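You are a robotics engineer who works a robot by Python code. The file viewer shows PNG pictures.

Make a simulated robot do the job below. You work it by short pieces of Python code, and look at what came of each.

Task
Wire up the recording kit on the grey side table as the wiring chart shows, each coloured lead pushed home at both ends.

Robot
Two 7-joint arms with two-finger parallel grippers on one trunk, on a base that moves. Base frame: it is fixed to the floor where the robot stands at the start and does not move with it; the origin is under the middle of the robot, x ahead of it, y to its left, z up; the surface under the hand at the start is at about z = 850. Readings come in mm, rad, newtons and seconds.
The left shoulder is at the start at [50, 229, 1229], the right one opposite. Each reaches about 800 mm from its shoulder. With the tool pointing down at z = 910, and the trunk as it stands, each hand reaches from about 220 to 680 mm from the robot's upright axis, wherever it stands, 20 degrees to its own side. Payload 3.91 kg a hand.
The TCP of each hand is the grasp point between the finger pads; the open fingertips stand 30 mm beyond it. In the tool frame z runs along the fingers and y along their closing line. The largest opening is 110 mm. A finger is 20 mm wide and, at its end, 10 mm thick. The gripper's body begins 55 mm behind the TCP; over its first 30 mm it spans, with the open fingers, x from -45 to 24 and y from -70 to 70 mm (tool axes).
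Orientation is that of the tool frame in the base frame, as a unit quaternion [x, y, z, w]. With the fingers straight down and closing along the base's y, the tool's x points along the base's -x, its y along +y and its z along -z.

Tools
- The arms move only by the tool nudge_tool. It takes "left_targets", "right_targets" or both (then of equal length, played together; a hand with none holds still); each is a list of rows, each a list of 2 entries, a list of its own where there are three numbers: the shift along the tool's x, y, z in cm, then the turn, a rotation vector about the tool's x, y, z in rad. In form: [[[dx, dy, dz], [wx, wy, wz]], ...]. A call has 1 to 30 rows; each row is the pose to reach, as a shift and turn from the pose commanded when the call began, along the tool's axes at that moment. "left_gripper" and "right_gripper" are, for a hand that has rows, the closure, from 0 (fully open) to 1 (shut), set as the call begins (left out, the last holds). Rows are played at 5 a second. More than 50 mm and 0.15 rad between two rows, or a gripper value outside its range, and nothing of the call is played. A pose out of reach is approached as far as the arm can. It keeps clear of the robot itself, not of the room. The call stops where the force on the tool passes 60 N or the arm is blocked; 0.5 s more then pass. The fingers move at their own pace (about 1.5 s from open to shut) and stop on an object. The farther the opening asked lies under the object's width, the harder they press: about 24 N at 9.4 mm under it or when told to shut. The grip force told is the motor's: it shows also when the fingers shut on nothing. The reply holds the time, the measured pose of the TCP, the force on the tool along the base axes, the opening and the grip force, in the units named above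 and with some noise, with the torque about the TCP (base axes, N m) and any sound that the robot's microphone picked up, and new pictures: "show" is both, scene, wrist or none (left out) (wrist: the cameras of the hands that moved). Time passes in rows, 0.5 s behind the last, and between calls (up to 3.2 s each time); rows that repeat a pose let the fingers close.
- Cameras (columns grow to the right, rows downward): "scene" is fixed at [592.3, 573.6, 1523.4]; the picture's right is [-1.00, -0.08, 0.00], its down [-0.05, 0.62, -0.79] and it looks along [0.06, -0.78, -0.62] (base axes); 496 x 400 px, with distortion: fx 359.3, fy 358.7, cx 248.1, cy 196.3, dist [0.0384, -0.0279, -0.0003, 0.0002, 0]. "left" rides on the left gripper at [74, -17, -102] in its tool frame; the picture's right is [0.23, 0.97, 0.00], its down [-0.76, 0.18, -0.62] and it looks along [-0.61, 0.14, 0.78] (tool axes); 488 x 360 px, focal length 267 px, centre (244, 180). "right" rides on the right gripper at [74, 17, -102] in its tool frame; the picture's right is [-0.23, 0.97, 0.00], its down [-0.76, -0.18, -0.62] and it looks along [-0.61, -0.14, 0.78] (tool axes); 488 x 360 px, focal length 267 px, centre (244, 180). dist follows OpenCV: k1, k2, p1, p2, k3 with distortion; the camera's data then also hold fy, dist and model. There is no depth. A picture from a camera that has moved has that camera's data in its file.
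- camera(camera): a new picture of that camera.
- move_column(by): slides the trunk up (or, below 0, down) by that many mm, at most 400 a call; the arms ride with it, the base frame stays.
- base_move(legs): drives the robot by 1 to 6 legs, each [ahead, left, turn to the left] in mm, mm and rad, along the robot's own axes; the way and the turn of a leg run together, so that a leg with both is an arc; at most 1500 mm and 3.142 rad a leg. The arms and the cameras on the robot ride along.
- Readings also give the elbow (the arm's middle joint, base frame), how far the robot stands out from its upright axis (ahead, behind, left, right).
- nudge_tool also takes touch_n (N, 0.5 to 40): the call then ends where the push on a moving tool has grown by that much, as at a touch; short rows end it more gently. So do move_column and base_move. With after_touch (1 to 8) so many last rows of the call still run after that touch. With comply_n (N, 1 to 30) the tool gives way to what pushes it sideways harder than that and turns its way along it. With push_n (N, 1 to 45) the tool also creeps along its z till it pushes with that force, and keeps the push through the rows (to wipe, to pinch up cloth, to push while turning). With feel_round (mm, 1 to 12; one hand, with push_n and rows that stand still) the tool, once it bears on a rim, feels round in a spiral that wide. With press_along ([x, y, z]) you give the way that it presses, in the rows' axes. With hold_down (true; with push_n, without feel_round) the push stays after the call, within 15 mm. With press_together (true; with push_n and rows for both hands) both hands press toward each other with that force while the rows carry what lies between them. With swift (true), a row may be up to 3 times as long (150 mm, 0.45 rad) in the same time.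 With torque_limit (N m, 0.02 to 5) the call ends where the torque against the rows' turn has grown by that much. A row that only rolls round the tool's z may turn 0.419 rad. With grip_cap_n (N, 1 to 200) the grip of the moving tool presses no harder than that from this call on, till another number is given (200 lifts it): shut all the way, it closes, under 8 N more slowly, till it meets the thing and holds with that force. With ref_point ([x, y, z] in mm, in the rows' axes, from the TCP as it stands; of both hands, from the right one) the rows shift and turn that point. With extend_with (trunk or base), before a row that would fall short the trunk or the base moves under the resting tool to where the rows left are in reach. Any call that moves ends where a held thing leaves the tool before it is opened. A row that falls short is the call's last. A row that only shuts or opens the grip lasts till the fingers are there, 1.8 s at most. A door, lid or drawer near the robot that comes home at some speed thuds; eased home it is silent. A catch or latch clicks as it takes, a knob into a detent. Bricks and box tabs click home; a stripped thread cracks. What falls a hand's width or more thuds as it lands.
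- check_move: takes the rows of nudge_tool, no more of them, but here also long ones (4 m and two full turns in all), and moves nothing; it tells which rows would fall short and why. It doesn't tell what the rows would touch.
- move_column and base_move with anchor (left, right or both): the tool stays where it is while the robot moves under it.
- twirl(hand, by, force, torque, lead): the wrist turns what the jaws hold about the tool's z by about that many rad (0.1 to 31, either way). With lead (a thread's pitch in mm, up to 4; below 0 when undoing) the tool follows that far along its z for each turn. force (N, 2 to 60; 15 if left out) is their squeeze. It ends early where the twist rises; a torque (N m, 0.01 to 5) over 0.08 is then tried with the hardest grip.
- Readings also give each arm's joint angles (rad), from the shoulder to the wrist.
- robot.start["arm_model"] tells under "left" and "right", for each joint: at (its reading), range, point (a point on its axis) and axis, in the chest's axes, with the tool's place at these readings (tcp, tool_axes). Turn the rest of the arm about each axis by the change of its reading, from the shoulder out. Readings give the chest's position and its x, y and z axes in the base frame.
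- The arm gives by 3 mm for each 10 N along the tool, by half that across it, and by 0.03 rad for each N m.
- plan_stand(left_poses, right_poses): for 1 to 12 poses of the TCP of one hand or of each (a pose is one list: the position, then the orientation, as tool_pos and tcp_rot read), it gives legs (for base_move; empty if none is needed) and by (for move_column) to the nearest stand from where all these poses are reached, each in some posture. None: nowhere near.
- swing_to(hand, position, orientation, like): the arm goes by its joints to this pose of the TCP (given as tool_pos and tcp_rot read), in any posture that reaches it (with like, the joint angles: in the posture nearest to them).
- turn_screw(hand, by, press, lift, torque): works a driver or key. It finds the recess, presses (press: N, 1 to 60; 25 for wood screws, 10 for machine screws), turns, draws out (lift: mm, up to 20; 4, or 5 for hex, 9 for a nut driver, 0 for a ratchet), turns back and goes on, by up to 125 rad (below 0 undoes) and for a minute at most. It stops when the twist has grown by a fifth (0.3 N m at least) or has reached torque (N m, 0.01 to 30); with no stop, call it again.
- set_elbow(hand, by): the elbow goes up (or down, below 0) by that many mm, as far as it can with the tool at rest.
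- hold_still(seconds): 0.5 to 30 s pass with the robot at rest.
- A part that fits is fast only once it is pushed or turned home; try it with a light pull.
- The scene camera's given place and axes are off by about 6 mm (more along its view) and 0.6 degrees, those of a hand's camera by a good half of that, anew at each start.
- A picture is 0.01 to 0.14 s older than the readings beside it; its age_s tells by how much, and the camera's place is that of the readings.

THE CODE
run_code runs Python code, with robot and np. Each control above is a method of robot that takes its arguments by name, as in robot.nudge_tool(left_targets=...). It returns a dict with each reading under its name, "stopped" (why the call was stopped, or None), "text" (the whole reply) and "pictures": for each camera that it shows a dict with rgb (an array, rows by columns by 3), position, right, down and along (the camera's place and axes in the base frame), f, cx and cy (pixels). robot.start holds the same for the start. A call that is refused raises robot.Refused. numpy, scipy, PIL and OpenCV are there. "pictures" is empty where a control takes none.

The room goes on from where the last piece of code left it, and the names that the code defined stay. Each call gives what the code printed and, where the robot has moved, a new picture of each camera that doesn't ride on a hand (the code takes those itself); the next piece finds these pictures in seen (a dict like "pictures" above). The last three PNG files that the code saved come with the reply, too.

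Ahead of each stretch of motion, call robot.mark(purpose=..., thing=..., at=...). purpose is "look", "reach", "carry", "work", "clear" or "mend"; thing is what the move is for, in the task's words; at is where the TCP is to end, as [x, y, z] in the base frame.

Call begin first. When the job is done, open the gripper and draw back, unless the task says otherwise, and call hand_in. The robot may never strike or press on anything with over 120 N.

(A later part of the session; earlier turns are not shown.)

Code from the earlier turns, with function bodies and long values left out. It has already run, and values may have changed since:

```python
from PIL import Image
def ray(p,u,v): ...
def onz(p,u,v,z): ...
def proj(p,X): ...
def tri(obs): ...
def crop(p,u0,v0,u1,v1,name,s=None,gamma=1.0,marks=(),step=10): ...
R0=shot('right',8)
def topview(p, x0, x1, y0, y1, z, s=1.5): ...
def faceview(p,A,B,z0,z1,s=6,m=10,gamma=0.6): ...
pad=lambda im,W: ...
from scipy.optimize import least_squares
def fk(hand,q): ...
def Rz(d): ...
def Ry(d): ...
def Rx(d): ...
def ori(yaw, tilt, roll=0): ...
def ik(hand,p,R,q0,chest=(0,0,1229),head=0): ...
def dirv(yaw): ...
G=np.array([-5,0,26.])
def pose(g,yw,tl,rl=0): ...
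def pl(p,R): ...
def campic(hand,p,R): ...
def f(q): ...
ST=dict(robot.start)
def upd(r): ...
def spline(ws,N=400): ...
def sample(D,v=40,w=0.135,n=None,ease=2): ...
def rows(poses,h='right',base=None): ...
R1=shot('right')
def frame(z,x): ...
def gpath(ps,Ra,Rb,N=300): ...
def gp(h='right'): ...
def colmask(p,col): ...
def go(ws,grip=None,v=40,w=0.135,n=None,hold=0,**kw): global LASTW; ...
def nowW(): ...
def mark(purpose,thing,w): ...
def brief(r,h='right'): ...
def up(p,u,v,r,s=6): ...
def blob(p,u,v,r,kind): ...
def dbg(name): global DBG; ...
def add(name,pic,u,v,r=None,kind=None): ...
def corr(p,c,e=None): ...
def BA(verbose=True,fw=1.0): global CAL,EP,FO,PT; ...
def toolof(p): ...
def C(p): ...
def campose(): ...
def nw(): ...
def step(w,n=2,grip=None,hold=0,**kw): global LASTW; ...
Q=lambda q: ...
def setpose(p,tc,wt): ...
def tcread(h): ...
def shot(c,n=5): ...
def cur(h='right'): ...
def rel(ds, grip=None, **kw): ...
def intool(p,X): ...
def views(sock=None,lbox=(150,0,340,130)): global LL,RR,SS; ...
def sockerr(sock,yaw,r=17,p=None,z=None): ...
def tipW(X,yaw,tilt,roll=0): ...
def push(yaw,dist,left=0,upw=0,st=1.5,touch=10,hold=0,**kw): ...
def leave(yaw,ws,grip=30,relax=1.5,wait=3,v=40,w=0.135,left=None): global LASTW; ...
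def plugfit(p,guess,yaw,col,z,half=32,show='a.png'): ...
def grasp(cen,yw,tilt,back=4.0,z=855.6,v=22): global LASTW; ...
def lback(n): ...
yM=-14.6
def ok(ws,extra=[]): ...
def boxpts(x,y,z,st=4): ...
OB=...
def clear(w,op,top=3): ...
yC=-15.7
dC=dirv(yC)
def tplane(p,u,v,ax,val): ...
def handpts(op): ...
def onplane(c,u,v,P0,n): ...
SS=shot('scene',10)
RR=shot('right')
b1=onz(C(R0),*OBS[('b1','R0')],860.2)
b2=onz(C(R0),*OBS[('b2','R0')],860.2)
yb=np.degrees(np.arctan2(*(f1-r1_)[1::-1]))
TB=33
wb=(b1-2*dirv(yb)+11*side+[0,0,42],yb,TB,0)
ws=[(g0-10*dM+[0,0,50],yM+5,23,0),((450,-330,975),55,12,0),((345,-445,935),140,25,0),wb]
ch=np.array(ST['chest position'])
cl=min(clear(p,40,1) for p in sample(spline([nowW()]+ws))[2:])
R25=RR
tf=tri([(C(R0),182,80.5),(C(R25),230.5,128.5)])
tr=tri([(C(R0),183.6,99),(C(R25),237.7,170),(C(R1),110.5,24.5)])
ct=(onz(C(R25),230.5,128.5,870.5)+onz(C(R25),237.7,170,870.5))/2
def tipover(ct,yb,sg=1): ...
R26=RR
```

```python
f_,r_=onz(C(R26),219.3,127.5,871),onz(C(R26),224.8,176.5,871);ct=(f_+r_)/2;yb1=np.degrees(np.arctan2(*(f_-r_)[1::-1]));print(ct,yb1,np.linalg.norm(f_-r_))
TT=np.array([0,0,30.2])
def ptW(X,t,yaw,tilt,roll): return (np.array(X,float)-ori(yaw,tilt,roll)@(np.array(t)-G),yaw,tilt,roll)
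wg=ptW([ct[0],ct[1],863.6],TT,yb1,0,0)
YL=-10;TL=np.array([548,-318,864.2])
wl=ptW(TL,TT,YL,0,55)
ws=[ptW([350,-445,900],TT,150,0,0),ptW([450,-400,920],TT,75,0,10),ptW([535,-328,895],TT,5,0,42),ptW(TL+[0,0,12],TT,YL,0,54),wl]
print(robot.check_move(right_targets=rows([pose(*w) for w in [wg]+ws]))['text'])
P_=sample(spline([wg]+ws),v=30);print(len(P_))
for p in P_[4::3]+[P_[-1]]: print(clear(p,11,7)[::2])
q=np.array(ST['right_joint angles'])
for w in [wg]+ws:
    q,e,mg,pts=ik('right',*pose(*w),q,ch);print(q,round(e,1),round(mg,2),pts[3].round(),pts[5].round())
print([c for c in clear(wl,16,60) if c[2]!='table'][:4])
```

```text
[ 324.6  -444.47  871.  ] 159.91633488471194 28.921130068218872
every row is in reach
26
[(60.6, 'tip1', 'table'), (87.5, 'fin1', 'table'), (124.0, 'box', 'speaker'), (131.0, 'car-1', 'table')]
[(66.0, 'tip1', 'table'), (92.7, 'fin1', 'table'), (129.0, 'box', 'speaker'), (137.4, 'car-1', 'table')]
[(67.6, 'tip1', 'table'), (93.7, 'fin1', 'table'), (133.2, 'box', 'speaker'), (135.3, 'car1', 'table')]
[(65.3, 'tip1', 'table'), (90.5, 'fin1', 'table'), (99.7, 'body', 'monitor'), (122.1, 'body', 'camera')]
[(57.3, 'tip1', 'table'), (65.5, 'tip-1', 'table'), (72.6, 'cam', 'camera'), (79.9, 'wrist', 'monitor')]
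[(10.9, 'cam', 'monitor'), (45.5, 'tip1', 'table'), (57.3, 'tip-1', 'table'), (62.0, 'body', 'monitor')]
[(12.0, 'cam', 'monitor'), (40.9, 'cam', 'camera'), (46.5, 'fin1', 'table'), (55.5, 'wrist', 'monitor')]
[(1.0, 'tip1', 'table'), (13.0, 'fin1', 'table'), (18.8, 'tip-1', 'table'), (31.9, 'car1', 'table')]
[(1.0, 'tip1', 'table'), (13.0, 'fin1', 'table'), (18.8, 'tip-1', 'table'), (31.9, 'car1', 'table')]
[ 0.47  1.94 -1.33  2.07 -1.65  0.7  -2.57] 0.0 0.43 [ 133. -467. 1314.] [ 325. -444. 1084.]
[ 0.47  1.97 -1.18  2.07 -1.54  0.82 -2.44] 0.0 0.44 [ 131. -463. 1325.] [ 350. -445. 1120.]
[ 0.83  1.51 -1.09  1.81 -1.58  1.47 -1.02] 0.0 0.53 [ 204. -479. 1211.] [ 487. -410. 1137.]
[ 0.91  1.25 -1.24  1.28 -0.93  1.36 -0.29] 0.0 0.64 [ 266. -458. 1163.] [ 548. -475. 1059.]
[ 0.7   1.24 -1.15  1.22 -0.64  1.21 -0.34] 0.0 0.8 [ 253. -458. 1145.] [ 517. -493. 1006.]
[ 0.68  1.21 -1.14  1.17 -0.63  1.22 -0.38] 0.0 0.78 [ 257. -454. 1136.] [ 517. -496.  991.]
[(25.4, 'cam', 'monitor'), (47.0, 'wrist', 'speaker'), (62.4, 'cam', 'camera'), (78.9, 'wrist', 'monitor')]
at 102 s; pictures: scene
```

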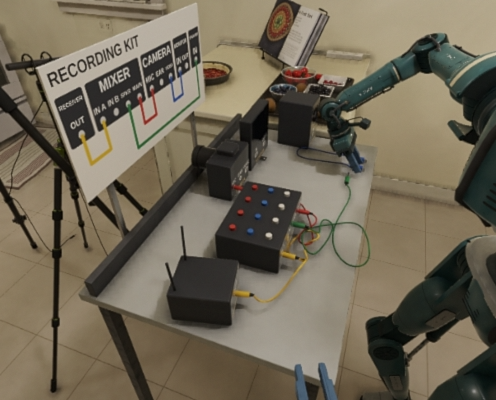

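```python
mark('mend','blue lead, first plug',wg)
go([wg],grip=28)
dz=wg[0][2]-nowW()[0][2]
rel([(0,0,float(np.clip(dz,-1.5,1.5)))]*3,grip=0)
R27=shot('right');crop(R27,170,70,310,210,'d.png',gamma=.7,s=6)
assert 8<ST['right_opening']<12
TL=np.array([533,-315,864.4]);wl=ptW(TL,TT,YL,0,55)
ws=[ptW([350,-445,900],TT,150,0,0),ptW([440,-400,915],TT,72,0,10),ptW([515,-325,892],TT,3,0,42),ptW(TL+[0,0,10],TT,YL,0,54),wl]
assert ok(ws)
mark('carry','blue lead, plug laid flat',wl)
go(ws,v=28,hold=1)
views(lbox=None);R28=RR
crop(RR,120,30,400,220,'a.png',gamma=.7)
```

```text
t 103.6 stop None F [0.5, -0.4, 0.1] T [0.02, 0.0, -0.01] open 28.5 grip 0.1 q [1.257, 1.946, -1.888, 2.063, -1.78, 0.983, -2.632] elb [79.2, -462.7, 1253.5]
   rows 6 now [ 329.16 -446.17  867.74] [160.1   -0.02   0.23]
t 104.7 stop None F [0.4, 0.5, -0.9] T [0.01, 0.02, 0.01] open 11.1 grip 24.2 q [1.257, 1.946, -1.888, 2.063, -1.78, 0.983, -2.63] elb [79.2, -462.7, 1253.5]
  >> left_mean force: [0.29, 0.12, -0.19]
  >> right_mean force: [-0.2, -0.06, 0.41]
now [ 329.12 -446.25  867.7 ] [160.1   -0.08   0.24]
d.png scale 6 origin 170 70
every row is in reach
t 110.6 stop None F [-0.3, 0.4, -0.3] T [-0.01, 0.03, 0.0] open 11.1 grip 24.2 q [0.951, 1.278, -1.581, 1.234, -0.422, 1.136, -0.49] elb [259.8, -460.3, 1162.1]
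   rows 28 now [ 527.17 -316.4   866.78] [-9.84  0.49 55.18]
a.png scale 5 origin 150 0
c.png scale 3 origin 160 80
a.png scale 5 origin 120 30
at 111 s; pictures: scene, d.png, c.png, a.png
```

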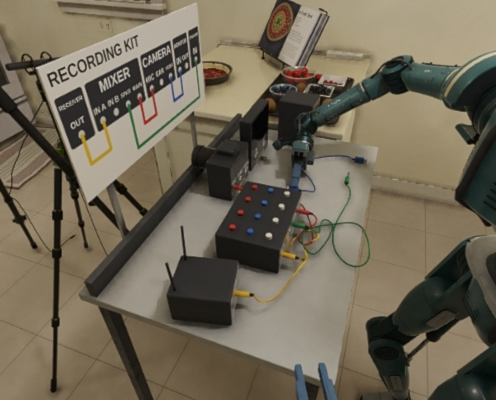

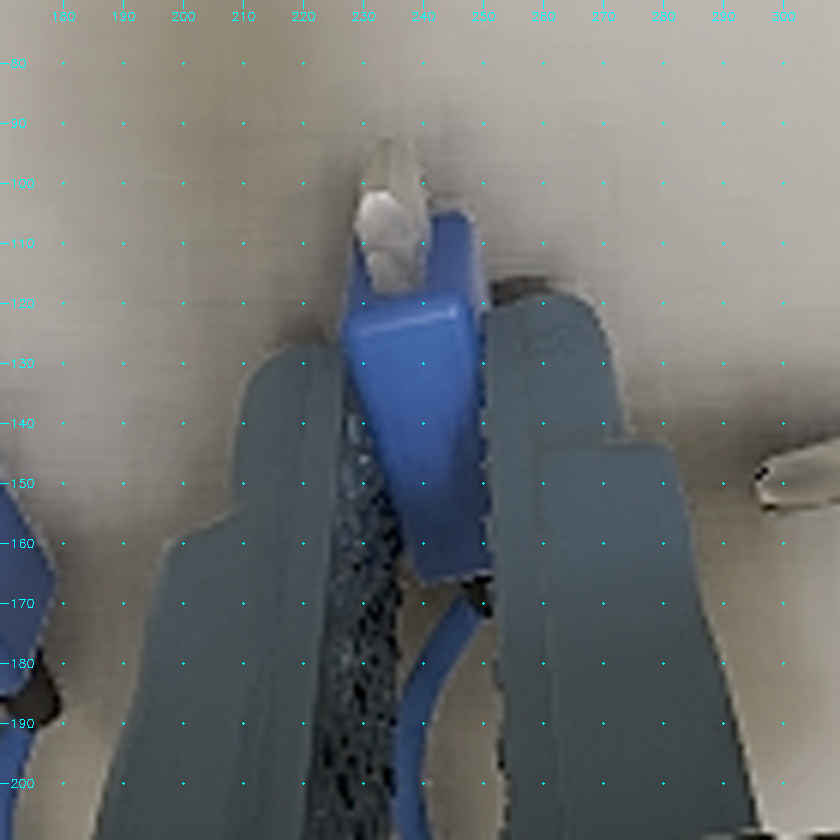

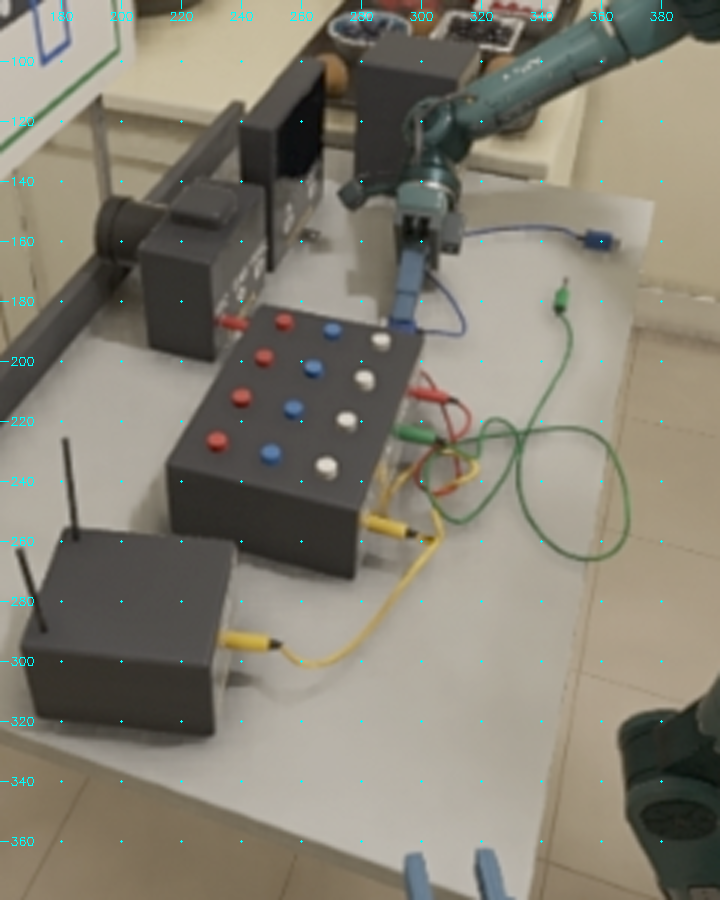

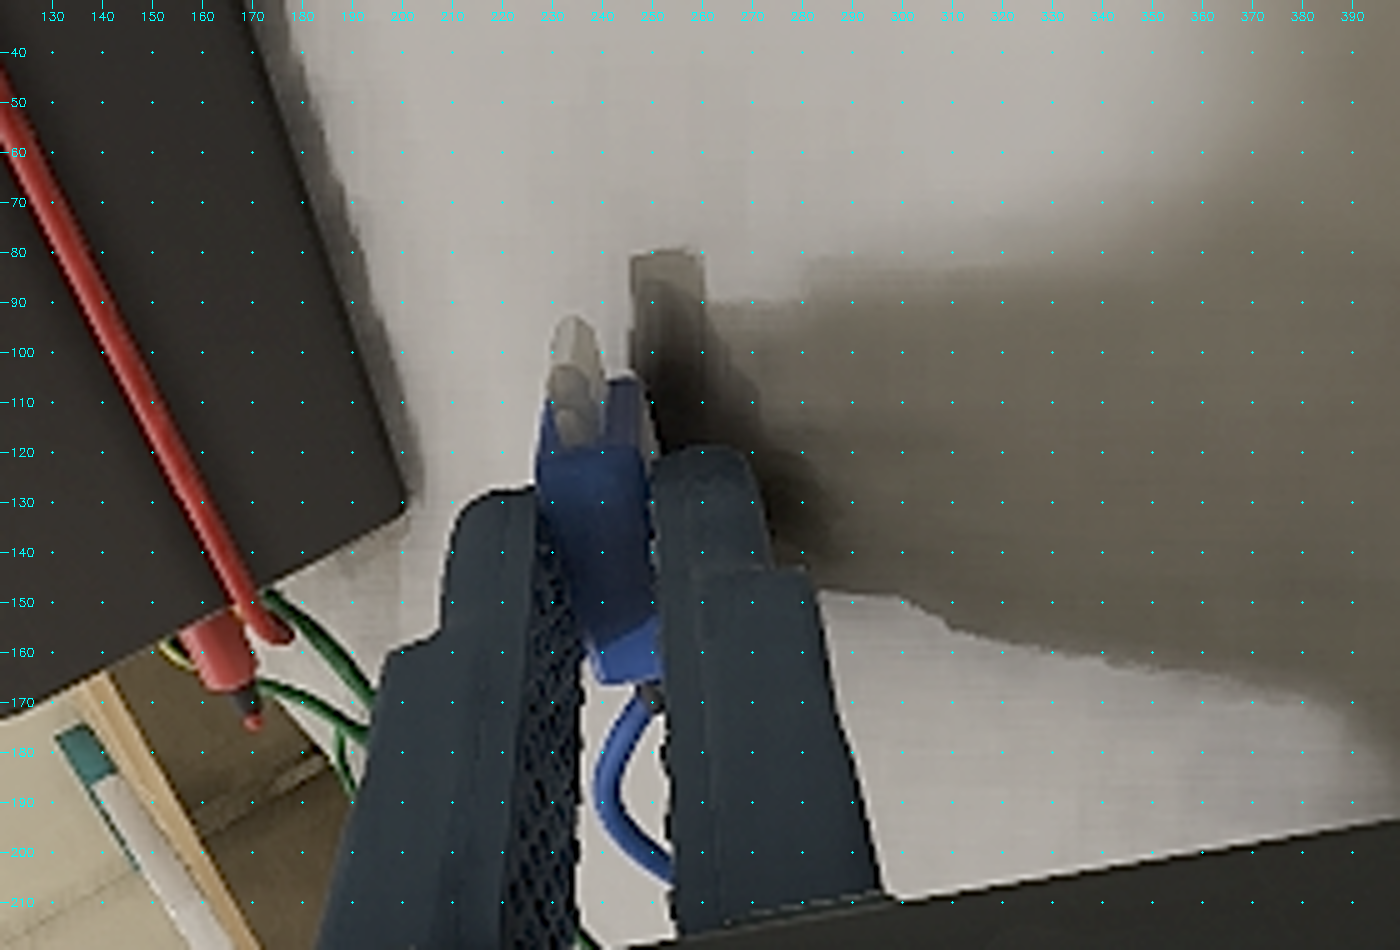

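```python
def layflat(yaw):
    p,R=cur();T=p+R@TT;s=dirv(yaw-90);U=np.array([0,-8.25,30.2]);B=np.array([T[0],T[1],850.2]);print('T',T)
    ws=[ptW(B+3*s+[0,0,17.3],U,yaw,0,38),ptW(B+5*s+[0,0,14],U,yaw,0,20)]
    P_=[(p,R)]+sample(spline([nowW()]+ws),w=0.11)
    robot.mark(purpose='work',thing='blue lead, plug laid flat',at=[float(x) for x in P_[-1][0]])
    r=upd(robot.nudge_tool(right_targets=rows(P_),right_gripper=1-16.5/110));brief(r);nw()
layflat(YL)
views(lbox=None);R29=RR
crop(RR,150,50,330,220,'a.png',gamma=.7)
```

```text
T [ 532.72 -313.89  864.41]
t 112.9 stop None F [0.1, 0.5, -0.7] T [0.01, 0.01, 0.01] open 16.1 grip 0.0 q [1.344, 1.344, -1.805, 1.632, -1.283, 0.984, 0.304] elb [255.6, -466.6, 1199.5]
now [ 525.45 -327.63  865.66] [-10.16  -0.07  20.1 ]
a.png scale 5 origin 150 0
c.png scale 3 origin 160 80
a.png scale 6 origin 150 50
at 113 s; pictures: scene, c.png, a.png
```

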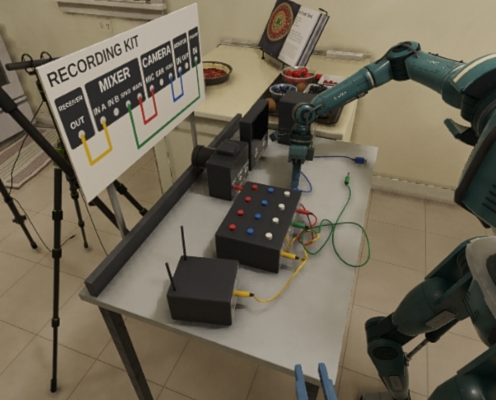

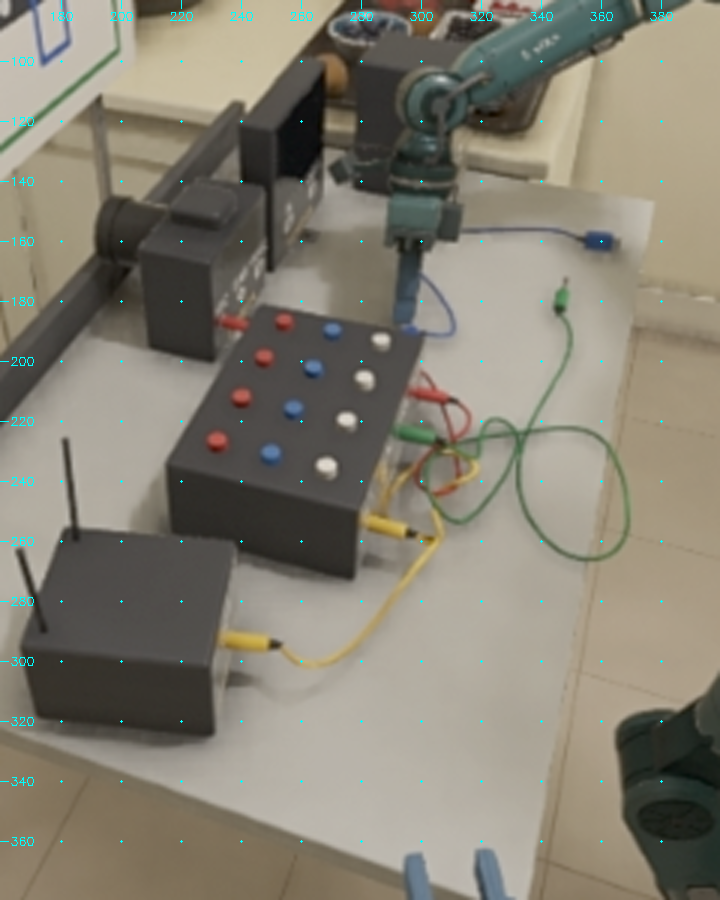

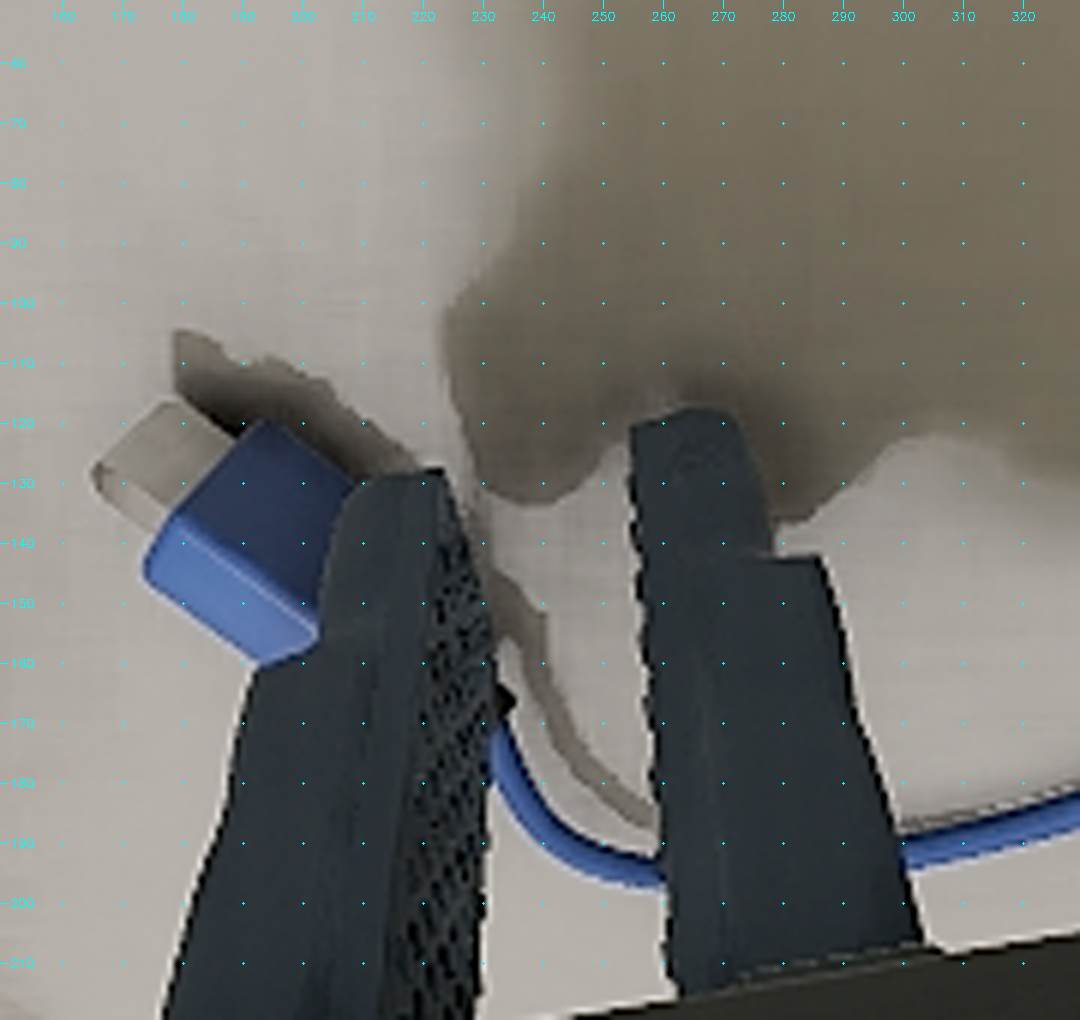

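```python
c=C(R29)
def boxres(x):
    O=np.array([x[0],x[1],0]);Rb=Rz(x[2])@Rx(x[3]);O[2]=850.2+10.5*abs(np.cos(np.radians(x[3])))+5.5*abs(np.sin(np.radians(x[3])))
    P3=lambda v:proj(c,O+Rb@np.array(v,float));r=[P3((-.5,5.2,10))-(173.3,144),P3((-.5,-5.2,10))-(178.5,136),P3((-.5,-5.2,-10))-(193.5,119.3)]
    for v,uv in [((-5.2,10),(202,155)),((5.4,10.2),(193,160.5)),((-5.4,-10.2),(208,130))]:
        a,b=P3((0,)+v),P3((-30,)+v);d=(b-a)/np.linalg.norm(b-a);e=np.array(uv)-a;r.append([d[0]*e[1]-d[1]*e[0]])
    return np.concatenate(r)
s=least_squares(boxres,[545,-300,30,0]);print(s.x,s.fun)
O1=np.array([s.x[0],s.x[1],860.7]);y1_=s.x[2]
cen2=plugfit(SS,b2,165,'b',860.7,half=50)
O2=cen2[0]+15*dirv(165);print(O2)
def leftpose(O,yaw,roll,dep=5.5):
    Rb=Rz(yaw)@Rx(roll);return ptW(np.array(O)+Rb@[11.5,0,-dep],TT,yaw-180,0,-roll)
def rightpose(O,yaw,roll,off=0):
    R=ori(yaw,TB,roll+90);return (np.array(O)+Rz(yaw)@Rx(roll+90)@[-19.5,0,-2.5]-off*R[:,2],yaw,TB,roll+90)
OH=np.array([490,-370,935.]);yH=5
print(clear(leftpose(O1,y1_,0),22,8)[::2],clear(leftpose(OH,yH,-45),22,3),clear(rightpose(OH,yH,-45),36,3),clear(rightpose(OH,yH,-45,45),36,3))
LP=[leftpose(O1,y1_,0),leftpose(OH,yH,-45),leftpose(O2,165,0),((520,-635,1027),-50,45,0)]
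RP=[rightpose(OH,yH,-45),rightpose(OH,yH,-45,45),(PT['MON']-19*dC,yC,TB,0),(PT['VID']-19*dC,yC,TB,0),((363,-376,856),-104,TB,0),(PT['SP']-19*dC,yC,TB,0),(PT['SP']-62*dC,yC,TB,0)]
for bx,by,hd in [(50,-290,-10),(60,-240,-10),(70,-200,-15),(30,-290,-15)]:
    print(bx,by,hd,'edge',381-.962*bx+.274*by)
    for w,q7 in zip(LP,[-1,-1,0,-1]):
        best=min([ik('left',*pose(*w),np.array([1.3,.5,-1.6,1.4,-1.7,1.2,k]),np.array([bx,by,1228]),hd) for k in (-2,0,2)],key=lambda a:a[1]-a[2]);print(' L',best[0],round(best[1],1),round(best[2],2),best[3][3].round())
    for w in RP:
        best=min([ik('right',*pose(*w),np.array([1.2,1.,-1.5,1.6,-2.,1.,k]),np.array([bx,by,1228]),hd) for k in (0,2)],key=lambda a:a[1]-a[2]);print(' R',best[0],round(best[1],1),round(best[2],2),best[3][3].round())
print(robot.plan_stand(left_poses=[pl(*pose(*w)) for w in LP],right_poses=[pl(*pose(*w)) for w in RP])['text'])
```

```text
[ 542.86 -288.9    30.06   -0.5 ] [-1.11  1.22  0.12 -0.49  0.85 -0.47  0.78 -1.16  0.44]
plug [ 307.47 -498.66  860.7 ] yaw 249.6 L,W 39.07305490402879 29.04693415657244
[ 292.98 -494.77  860.7 ]
[(5.4, 'rail', 'mixer'), (5.4, 'tip1', 'table'), (19.1, 'box', 'mixer'), (22.4, 'body', 'mixer')] [(43.5, 'body', 'mixer'), (46.2, 'rail', 'mixer'), (52.1, 'body', 'knobs')] [(58.6, 'tip1', 'table'), (66.7, 'cam', 'speaker'), (71.6, 'fin1', 'table')] [(56.0, 'cam', 'speaker'), (69.0, 'body', 'speaker'), (76.0, 'wrist', 'speaker')]
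50 -290 -10 edge 253.43999999999997
 L [ 1.35  0.41 -1.73  1.42 -1.74  1.29 -1.39] 0.0 0.71 [ 437.  -19. 1161.]
 L [ 1.08  0.68 -1.41  1.83 -1.79  0.75 -1.84] 0.0 0.68 [ 391.   66. 1111.]
 L [ 1.19 -0.25 -1.77  1.53 -1.94  1.46  1.75] 0.0 0.15 [ 391. -214. 1114.]
 L [ 1.51 -0.26 -1.65  1.16 -2.22  0.95  0.95] 0.0 0.14 [ 411. -221. 1207.]
 R [ 0.69  0.74 -1.13  2.05 -2.26  0.73  1.14] 0.0 0.46 [ 183. -745. 1048.]
 R [ 0.72  0.89 -1.11  2.17 -2.18  0.72  1.15] 0.0 0.34 [ 162. -775. 1076.]
 R [ 1.39  0.27 -1.81  1.32 -2.27  1.1   1.43] 0.0 0.59 [ 342. -639. 1170.]
 R [ 1.36 -0.03 -1.79  1.01 -2.23  1.12  1.4 ] 0.0 0.37 [ 362. -548. 1160.]
 R [ 1.02  0.02 -1.6   1.43 -2.12  2.01  3.  ] 48.8 0.0 [ 322. -555. 1065.]
 R [ 1.02  1.08 -1.52  2.16 -2.61  1.21  1.39] 0.0 0.25 [ 152. -808. 1143.]
 R [ 0.93  1.13 -1.49  2.3  -2.7   1.27  1.46] 0.0 0.16 [ 131. -813. 1139.]
60 -240 -10 edge 257.52
 L [ 1.35  0.27 -1.73  1.33 -1.74  1.31 -1.34] 0.0 0.67 [ 451.  -12. 1157.]
 L [ 1.11  0.54 -1.45  1.78 -1.89  0.75 -1.7 ] 0.0 0.74 [ 418.   74. 1107.]
 L [ 1.06 -0.4  -1.67  1.3  -2.05  1.55  1.64] 0.0 0.0 [ 362. -202. 1090.]
 L [ 1.44 -0.4  -1.57  0.97 -2.26  0.94  0.86] 11.7 0.0 [ 396. -208. 1192.]
 R [ 0.72  0.92 -1.16  2.08 -2.09  0.61  1.02] 0.0 0.43 [ 166. -730. 1081.]
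 R [ 0.77  1.08 -1.17  2.19 -1.98  0.58  0.99] 0.0 0.33 [ 141. -755. 1117.]
 R [ 1.38  0.42 -1.78  1.41 -2.3   1.08  1.38] 0.0 0.56 [ 332. -629. 1168.]
 R [ 1.37  0.13 -1.79  1.18 -2.26  1.11  1.41] 0.0 0.54 [ 364. -549. 1163.]
 R [ 1.01  0.21 -1.58  1.63 -2.14  2.01  3.  ] 47.6 0.0 [ 317. -565. 1064.]
 R [ 0.88  1.22 -1.36  2.15 -2.57  1.09  1.26] 0.0 0.29 [ 117. -772. 1152.]
 R [ 0.74  1.29 -1.29  2.29 -2.66  1.13  1.33] 0.0 0.2 [  91. -775. 1155.]
70 -200 -15 edge 258.85999999999996
 L [ 1.35  0.28 -1.74  1.36 -1.74  1.31 -1.23] 0.0 0.68 [ 480.   -3. 1157.]
 L [ 1.15  0.54 -1.51  1.81 -2.01  0.72 -1.5 ] 0.0 0.71 [ 458.   80. 1115.]
 L [ 0.99 -0.4  -1.57  1.24 -2.16  1.59  1.63] 13.3 0.0 [ 365. -186. 1075.]
 L [ 1.45 -0.4  -1.57  0.91 -2.28  0.95  0.9 ] 20.4 0.0 [ 407. -198. 1193.]
 R [ 0.85  0.94 -1.27  2.02 -1.85  0.56  0.8 ] 0.0 0.5 [ 144. -705. 1101.]
 R [ 0.86  1.08 -1.24  2.11 -1.72  0.56  0.72] 0.0 0.4 [ 113. -723. 1127.]
 R [ 1.37  0.4  -1.77  1.37 -2.28  1.02  1.27] 0.0 0.58 [ 310. -607. 1165.]
 R [ 1.37  0.13 -1.78  1.18 -2.26  1.08  1.33] 0.0 0.53 [ 346. -532. 1161.]
 R [ 1.04  0.25 -1.63  1.72 -2.14  2.01  3.  ] 31.1 0.0 [ 298. -558. 1073.]
 R [ 0.91  1.2  -1.35  2.06 -2.49  1.01  1.1 ] 0.0 0.37 [  89. -734. 1151.]
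 R [ 0.76  1.29 -1.26  2.2  -2.57  1.03  1.16] 0.0 0.29 [  58. -736. 1156.]
30 -290 -15 edge 272.67999999999995
 L [ 1.34  0.52 -1.71  1.43 -1.74  1.29 -1.4 ] 0.0 0.72 [ 435.  -20. 1161.]
 L [ 1.06  0.79 -1.38  1.84 -1.76  0.73 -1.86] 0.0 0.67 [ 388.   64. 1117.]
 L [ 1.24 -0.15 -1.77  1.57 -1.9   1.42  1.77] 0.0 0.25 [ 397. -219. 1125.]
 L [ 1.51 -0.14 -1.65  1.2  -2.22  0.95  0.96] 0.0 0.26 [ 414. -221. 1209.]
 R [ 0.87  0.63 -1.28  1.9  -2.15  0.67  1.08] 0.0 0.61 [ 174. -738. 1064.]
 R [ 0.9   0.76 -1.26  2.03 -2.08  0.68  1.08] 0.0 0.48 [ 151. -766. 1085.]
 R [ 1.36  0.09 -1.77  1.07 -2.23  1.04  1.27] 0.0 0.49 [ 310. -609. 1159.]
 R [ 1.32 -0.25 -1.75  0.67 -2.18  1.03  1.19] 0.0 0.15 [ 319. -504. 1152.]
 R [ 1.07 -0.11 -1.65  1.34 -2.1   2.01  3.  ] 21.4 0.0 [ 291. -543. 1080.]
 R [ 1.15  0.91 -1.61  2.03 -2.54  1.18  1.35] 0.0 0.32 [ 139. -798. 1144.]
 R [ 1.08  0.97 -1.59  2.17 -2.62  1.25  1.41] 0.0 0.24 [ 118. -804. 1138.]
legs: [[0.0, -300.0, 0.0], [0.0, 0.0, -0.262]]
by: 0.0
at 113 s; pictures: scene, a.png
```

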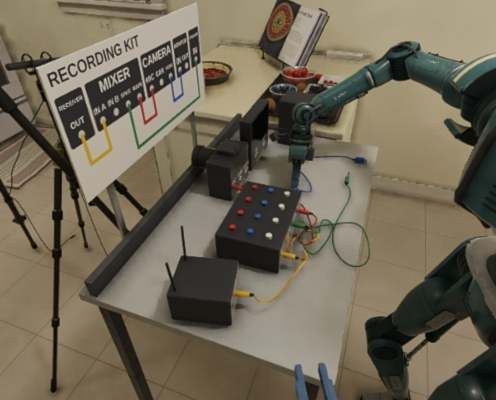

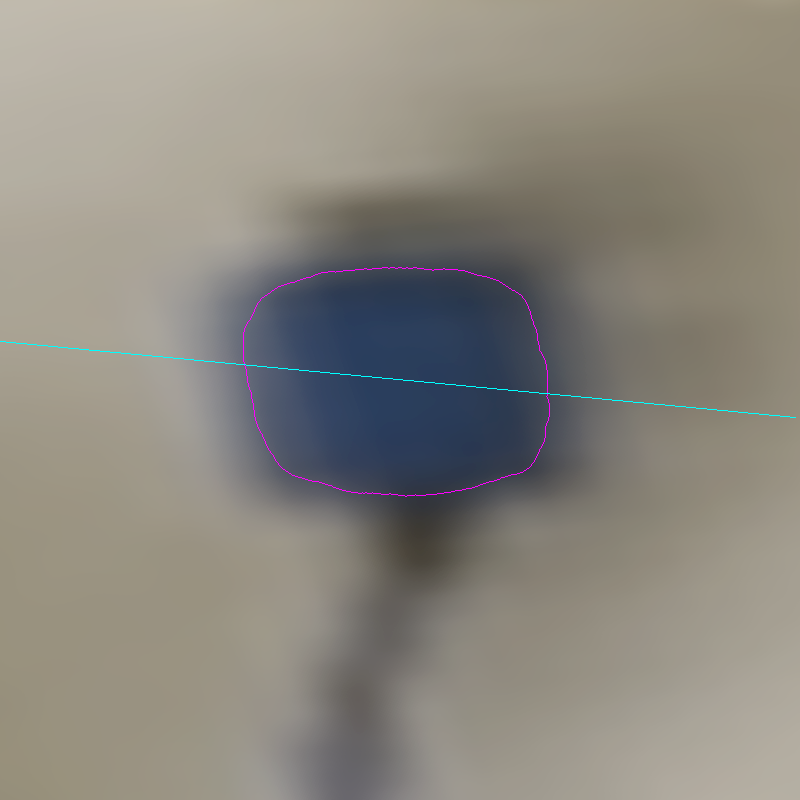

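```python
import itertools,time
t0=time.time()
chk=[('left',LP[2],[1.2,-.1,-1.7,1.5,-1.9,1.4,1.7]),('left',LP[3],[1.5,-.1,-1.6,1.2,-2.2,1,1]),('right',RP[3],[1.3,0.1,-1.8,1.1,-2.2,1.1,1.3]),('right',((363,-376,856),-104,30,0),[1.2,.3,-1.8,1.7,-1.9,1.8,2.8]),('right',RP[6],[.9,1.1,-1.4,2.2,-2.6,1.2,1.3])]
out=[]
for by,hd,edge in itertools.product([-200,-240,-280],[-15,-25,-35],[225,260]):
    bx=(381+.274*by-edge)/.962
    m=[ik(h,*pose(*w),np.array(q0),np.array([bx,by,1228]),hd) for h,w,q0 in chk]
    out.append((round(bx),by,hd,edge,[round(float(a[2] if a[1]<1 else -a[1]/100),2) for a in m]))
for o in sorted(out,key=lambda o:-min(o[4]))[:10]: print(o)
print(time.time()-t0)
# how far the body stands out at table height
for uv in [(457,195),(465,150),(426,283),(364,325)]:
    o,d=ray(C(SS),*uv);print(uv,[(o+d*(y-o[1])/d[1]).round() for y in (60,-50)])
```

```text
(69, -200, -25, 260, [0.11, 0.16, 0.25, 0.0, 0.35])
(105, -200, -35, 225, [0.23, 0.38, 0.1, 0.0, 0.37])
(57, -240, -25, 260, [0.24, 0.32, 0.1, -0.03, 0.3])
(94, -240, -35, 225, [0.35, 0.52, -0.06, 0.0, 0.32])
(69, -200, -35, 260, [0.3, 0.42, -0.1, 0.02, 0.42])
(46, -280, -25, 260, [0.37, 0.46, -0.12, 0.0, 0.28])
(105, -200, -25, 225, [0.06, 0.15, 0.36, -0.21, 0.31])
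(69, -200, -15, 260, [-0.13, -0.2, 0.52, -0.25, 0.29])
(94, -240, -25, 225, [0.19, 0.29, 0.23, -0.25, 0.25])
(82, -280, -25, 225, [0.31, 0.43, 0.08, -0.25, 0.22])
4.013691186904907
(457, 195) [array([ 284.,   60., 1147.]), array([ 218.,  -50., 1065.])]
(465, 150) [array([ 302.,   60., 1234.]), array([ 240.,  -50., 1171.])]
(426, 283) [array([266.,  60., 914.]), array([196., -50., 783.])]
(364, 325) [array([360.,  60., 745.]), array([310., -50., 577.])]
at 113 s; pictures: none, as the robot has not moved
```

```python
a,b=onz(C(R1),100,129.5,850.2),onz(C(R1),44.5,125.5,850.2);yS=np.degrees(np.arctan2((b-a)[0],-(b-a)[1]));print(a,b,yS)
gl=[(313,222),(335,219.5),(352,220),(362,227),(368,245),(367,260),(357,266),(342,260),(333,246),(333,232),(339,217),(347,202),(350,191),(346,184)]
X_=np.array([onz(C(SS),*uv,855) for uv in gl]);print('green free length',np.linalg.norm(np.diff(X_,axis=0),axis=1).sum(),X_[0])
wg=((364,-375,893),-104,TB,0)
w1=((505,-335,905),-22,12,10)
assert ok([w1,((410,-370,915),-80,27,0),wg],[((364,-375,856),-106,TB,0)])
mark('reach','green lead, second plug',wg)
go([w1],v=30)
R30=shot('right');crop(R30,100,0,330,200,'b.png',gamma=.7,marks=[proj(C(R30),O1+[0,0,10.3])])
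go([((410,-370,915),-80,27,0),wg],grip=30)
R31=shot('right');cen,yw,L,W=plugfit(R31,(363,-380),-104,'g',857,half=55)
```

```text
[ 478.56 -573.84  850.2 ] [ 449.33 -664.19  850.2 ] -17.93115423838463
green free length 672.7442583073318 [ 479.65 -175.05  855.  ]
every row is in reach
t 114.4 stop None F [0.5, -0.5, 0.2] T [-0.02, 0.04, -0.05] open 16.1 grip 0.0 q [1.41, 1.536, -1.785, 2.021, -1.812, 0.974, 0.946] elb [199.2, -477.9, 1215.9]
   rows 5 now [ 505.54 -336.69  904.55] [-21.97  11.78   9.92]
b.png scale 5 origin 100 0
t 117.6 stop None F [0.4, 0.1, 0.1] T [-0.02, 0.03, -0.01] open 29.8 grip 0.0 q [1.25, 1.463, -1.864, 2.311, -2.248, 1.698, 2.791] elb [216.3, -471.5, 1206.9]
   rows 13 now [ 363.24 -374.73  894.5 ] [-103.42   33.09    0.2 ]
plug [ 364.25 -380.27  857.  ] yaw -104.3 L,W 32.350618269833674 14.996127651247518
at 118 s; pictures: scene, b.png, a.png
```

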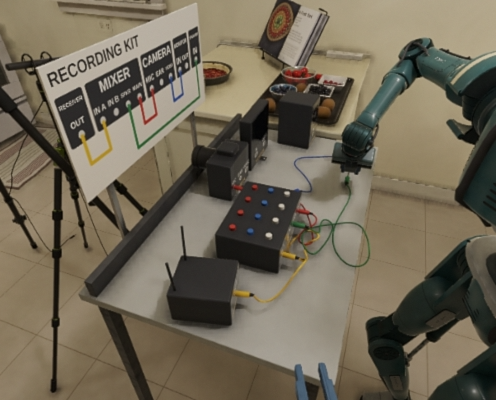

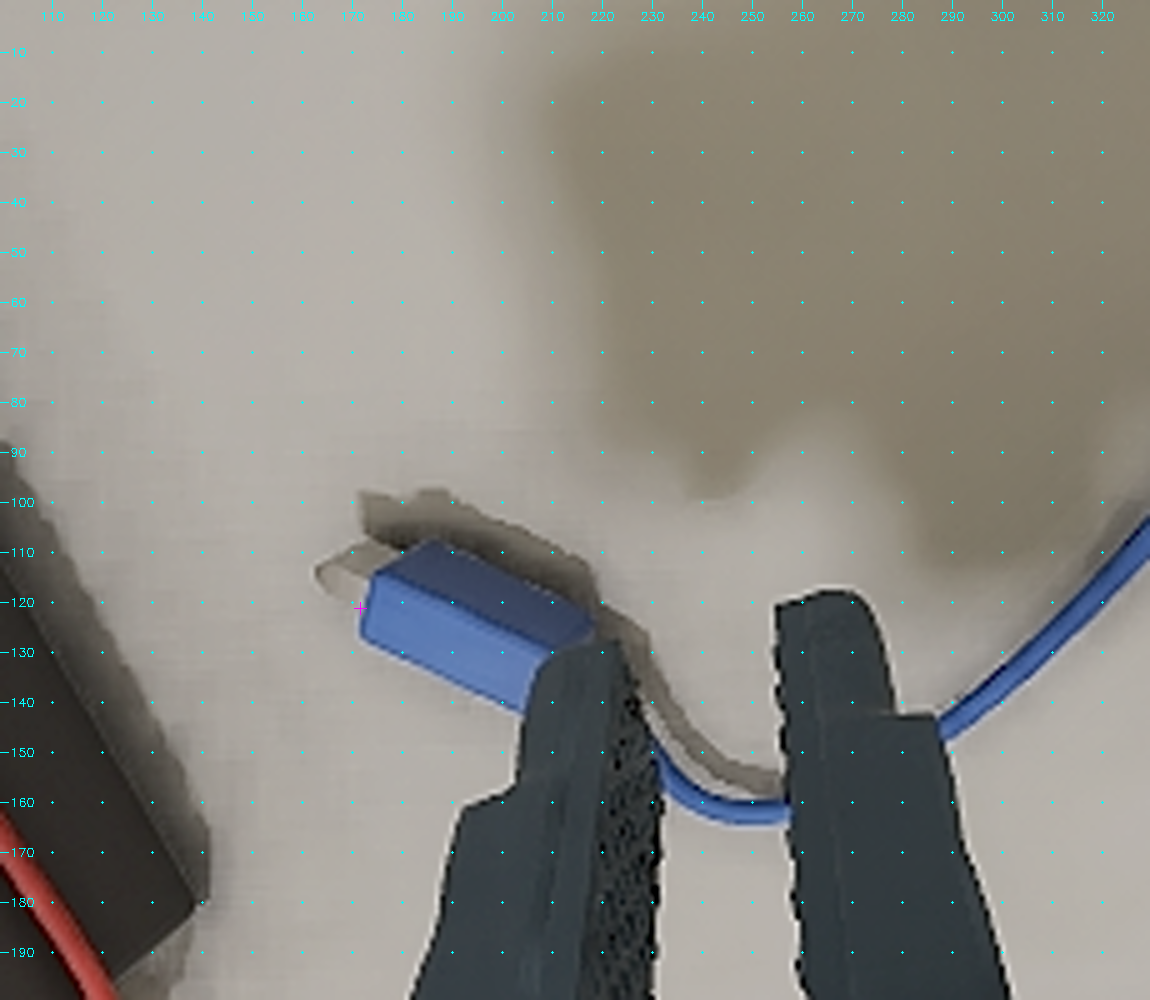

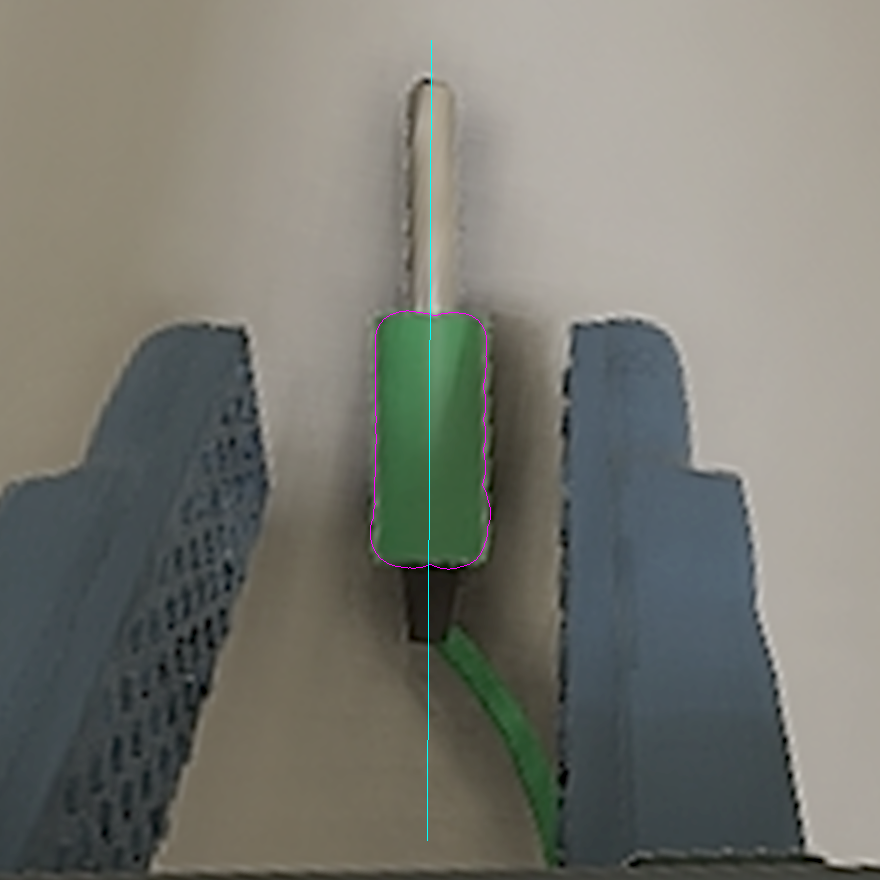

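```python
grasp(cen,yw,TB,z=856.4,back=3.2)
R32=shot('right');assert 11<ST['right_opening']<16
crop(R32,180,45,300,195,'d.png',gamma=0.7,s=6)
tipX=cen+45*dirv(yw);tipX[2]=857.0;TIP=intool(R32,tipX);TIP[1]=0.4;print(ori(0,TB)@(TIP-G))
yS=-17.9;dS=dirv(yS);OB['speaker']=((447,-667),yS,120,104,1020)
wh=tipW(PT['SP']-12*dS,yS,TB)
ws=[((368,-395,895),-100,30,0),((392,-490,912),-65,28,0),((402,-580,897),-25,32,0),wh]
assert ok(ws,[tipW(PT['SP']+36*dS,yS,TB)]);cl=min(clear(p,13,1) for p in sample(spline([nowW()]+ws))[2:]);print(cl);assert cl[0][0]>10
mark('carry','green lead to SPEAKER IN',wh)
go(ws,v=25)
views('SP',lbox=(240,0,380,110));R33=RR
Image.fromarray(np.hstack([np.array(Image.open('a.png'))[:900],np.array(Image.open('d.png'))[:900]])).save('a.png')
```

```text
t 118.8 stop None F [-0.8, -0.3, 0.6] T [-0.01, 0.0, -0.02] open 29.8 grip 0.1 q [1.175, 1.393, -1.894, 2.21, -2.283, 1.616, 2.834] elb [235.8, -471.3, 1192.5]
   rows 4 now [ 365.16 -376.84  856.5 ] [-104.59   33.05   -0.54]
t 119.9 stop None F [1.4, 0.9, 0.6] T [0.03, 0.02, -0.01] open 12.9 grip 23.5 q [1.175, 1.393, -1.894, 2.211, -2.283, 1.616, 2.836] elb [235.8, -471.3, 1192.5]
  >> left_mean force: [-0.2, -0.17, 0.04]
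  >> right_mean force: [0.18, -0.2, -0.23]
now [ 365.18 -376.84  856.4 ] [-104.58   33.05   -0.54]
d.png scale 6 origin 180 45
[48.55 -0.4   0.56]
every row is in reach
[(32.9, 'tip-1', 'table')]
t 123.5 stop None F [-0.2, 0.3, 0.2] T [-0.01, 0.02, 0.0] open 12.8 grip 24.0 q [1.075, 1.925, -1.813, 1.653, -1.351, 0.274, -0.101] elb [88.2, -464.2, 1267.3]
   rows 15 now [ 406.66 -597.93  887.89] [-17.82  33.36  -0.06]
a.png scale 5 origin 150 0
b.png scale 10 origin 240 0
c.png scale 3 origin 160 80
at 123 s; pictures: scene, b.png, c.png, a.png
```

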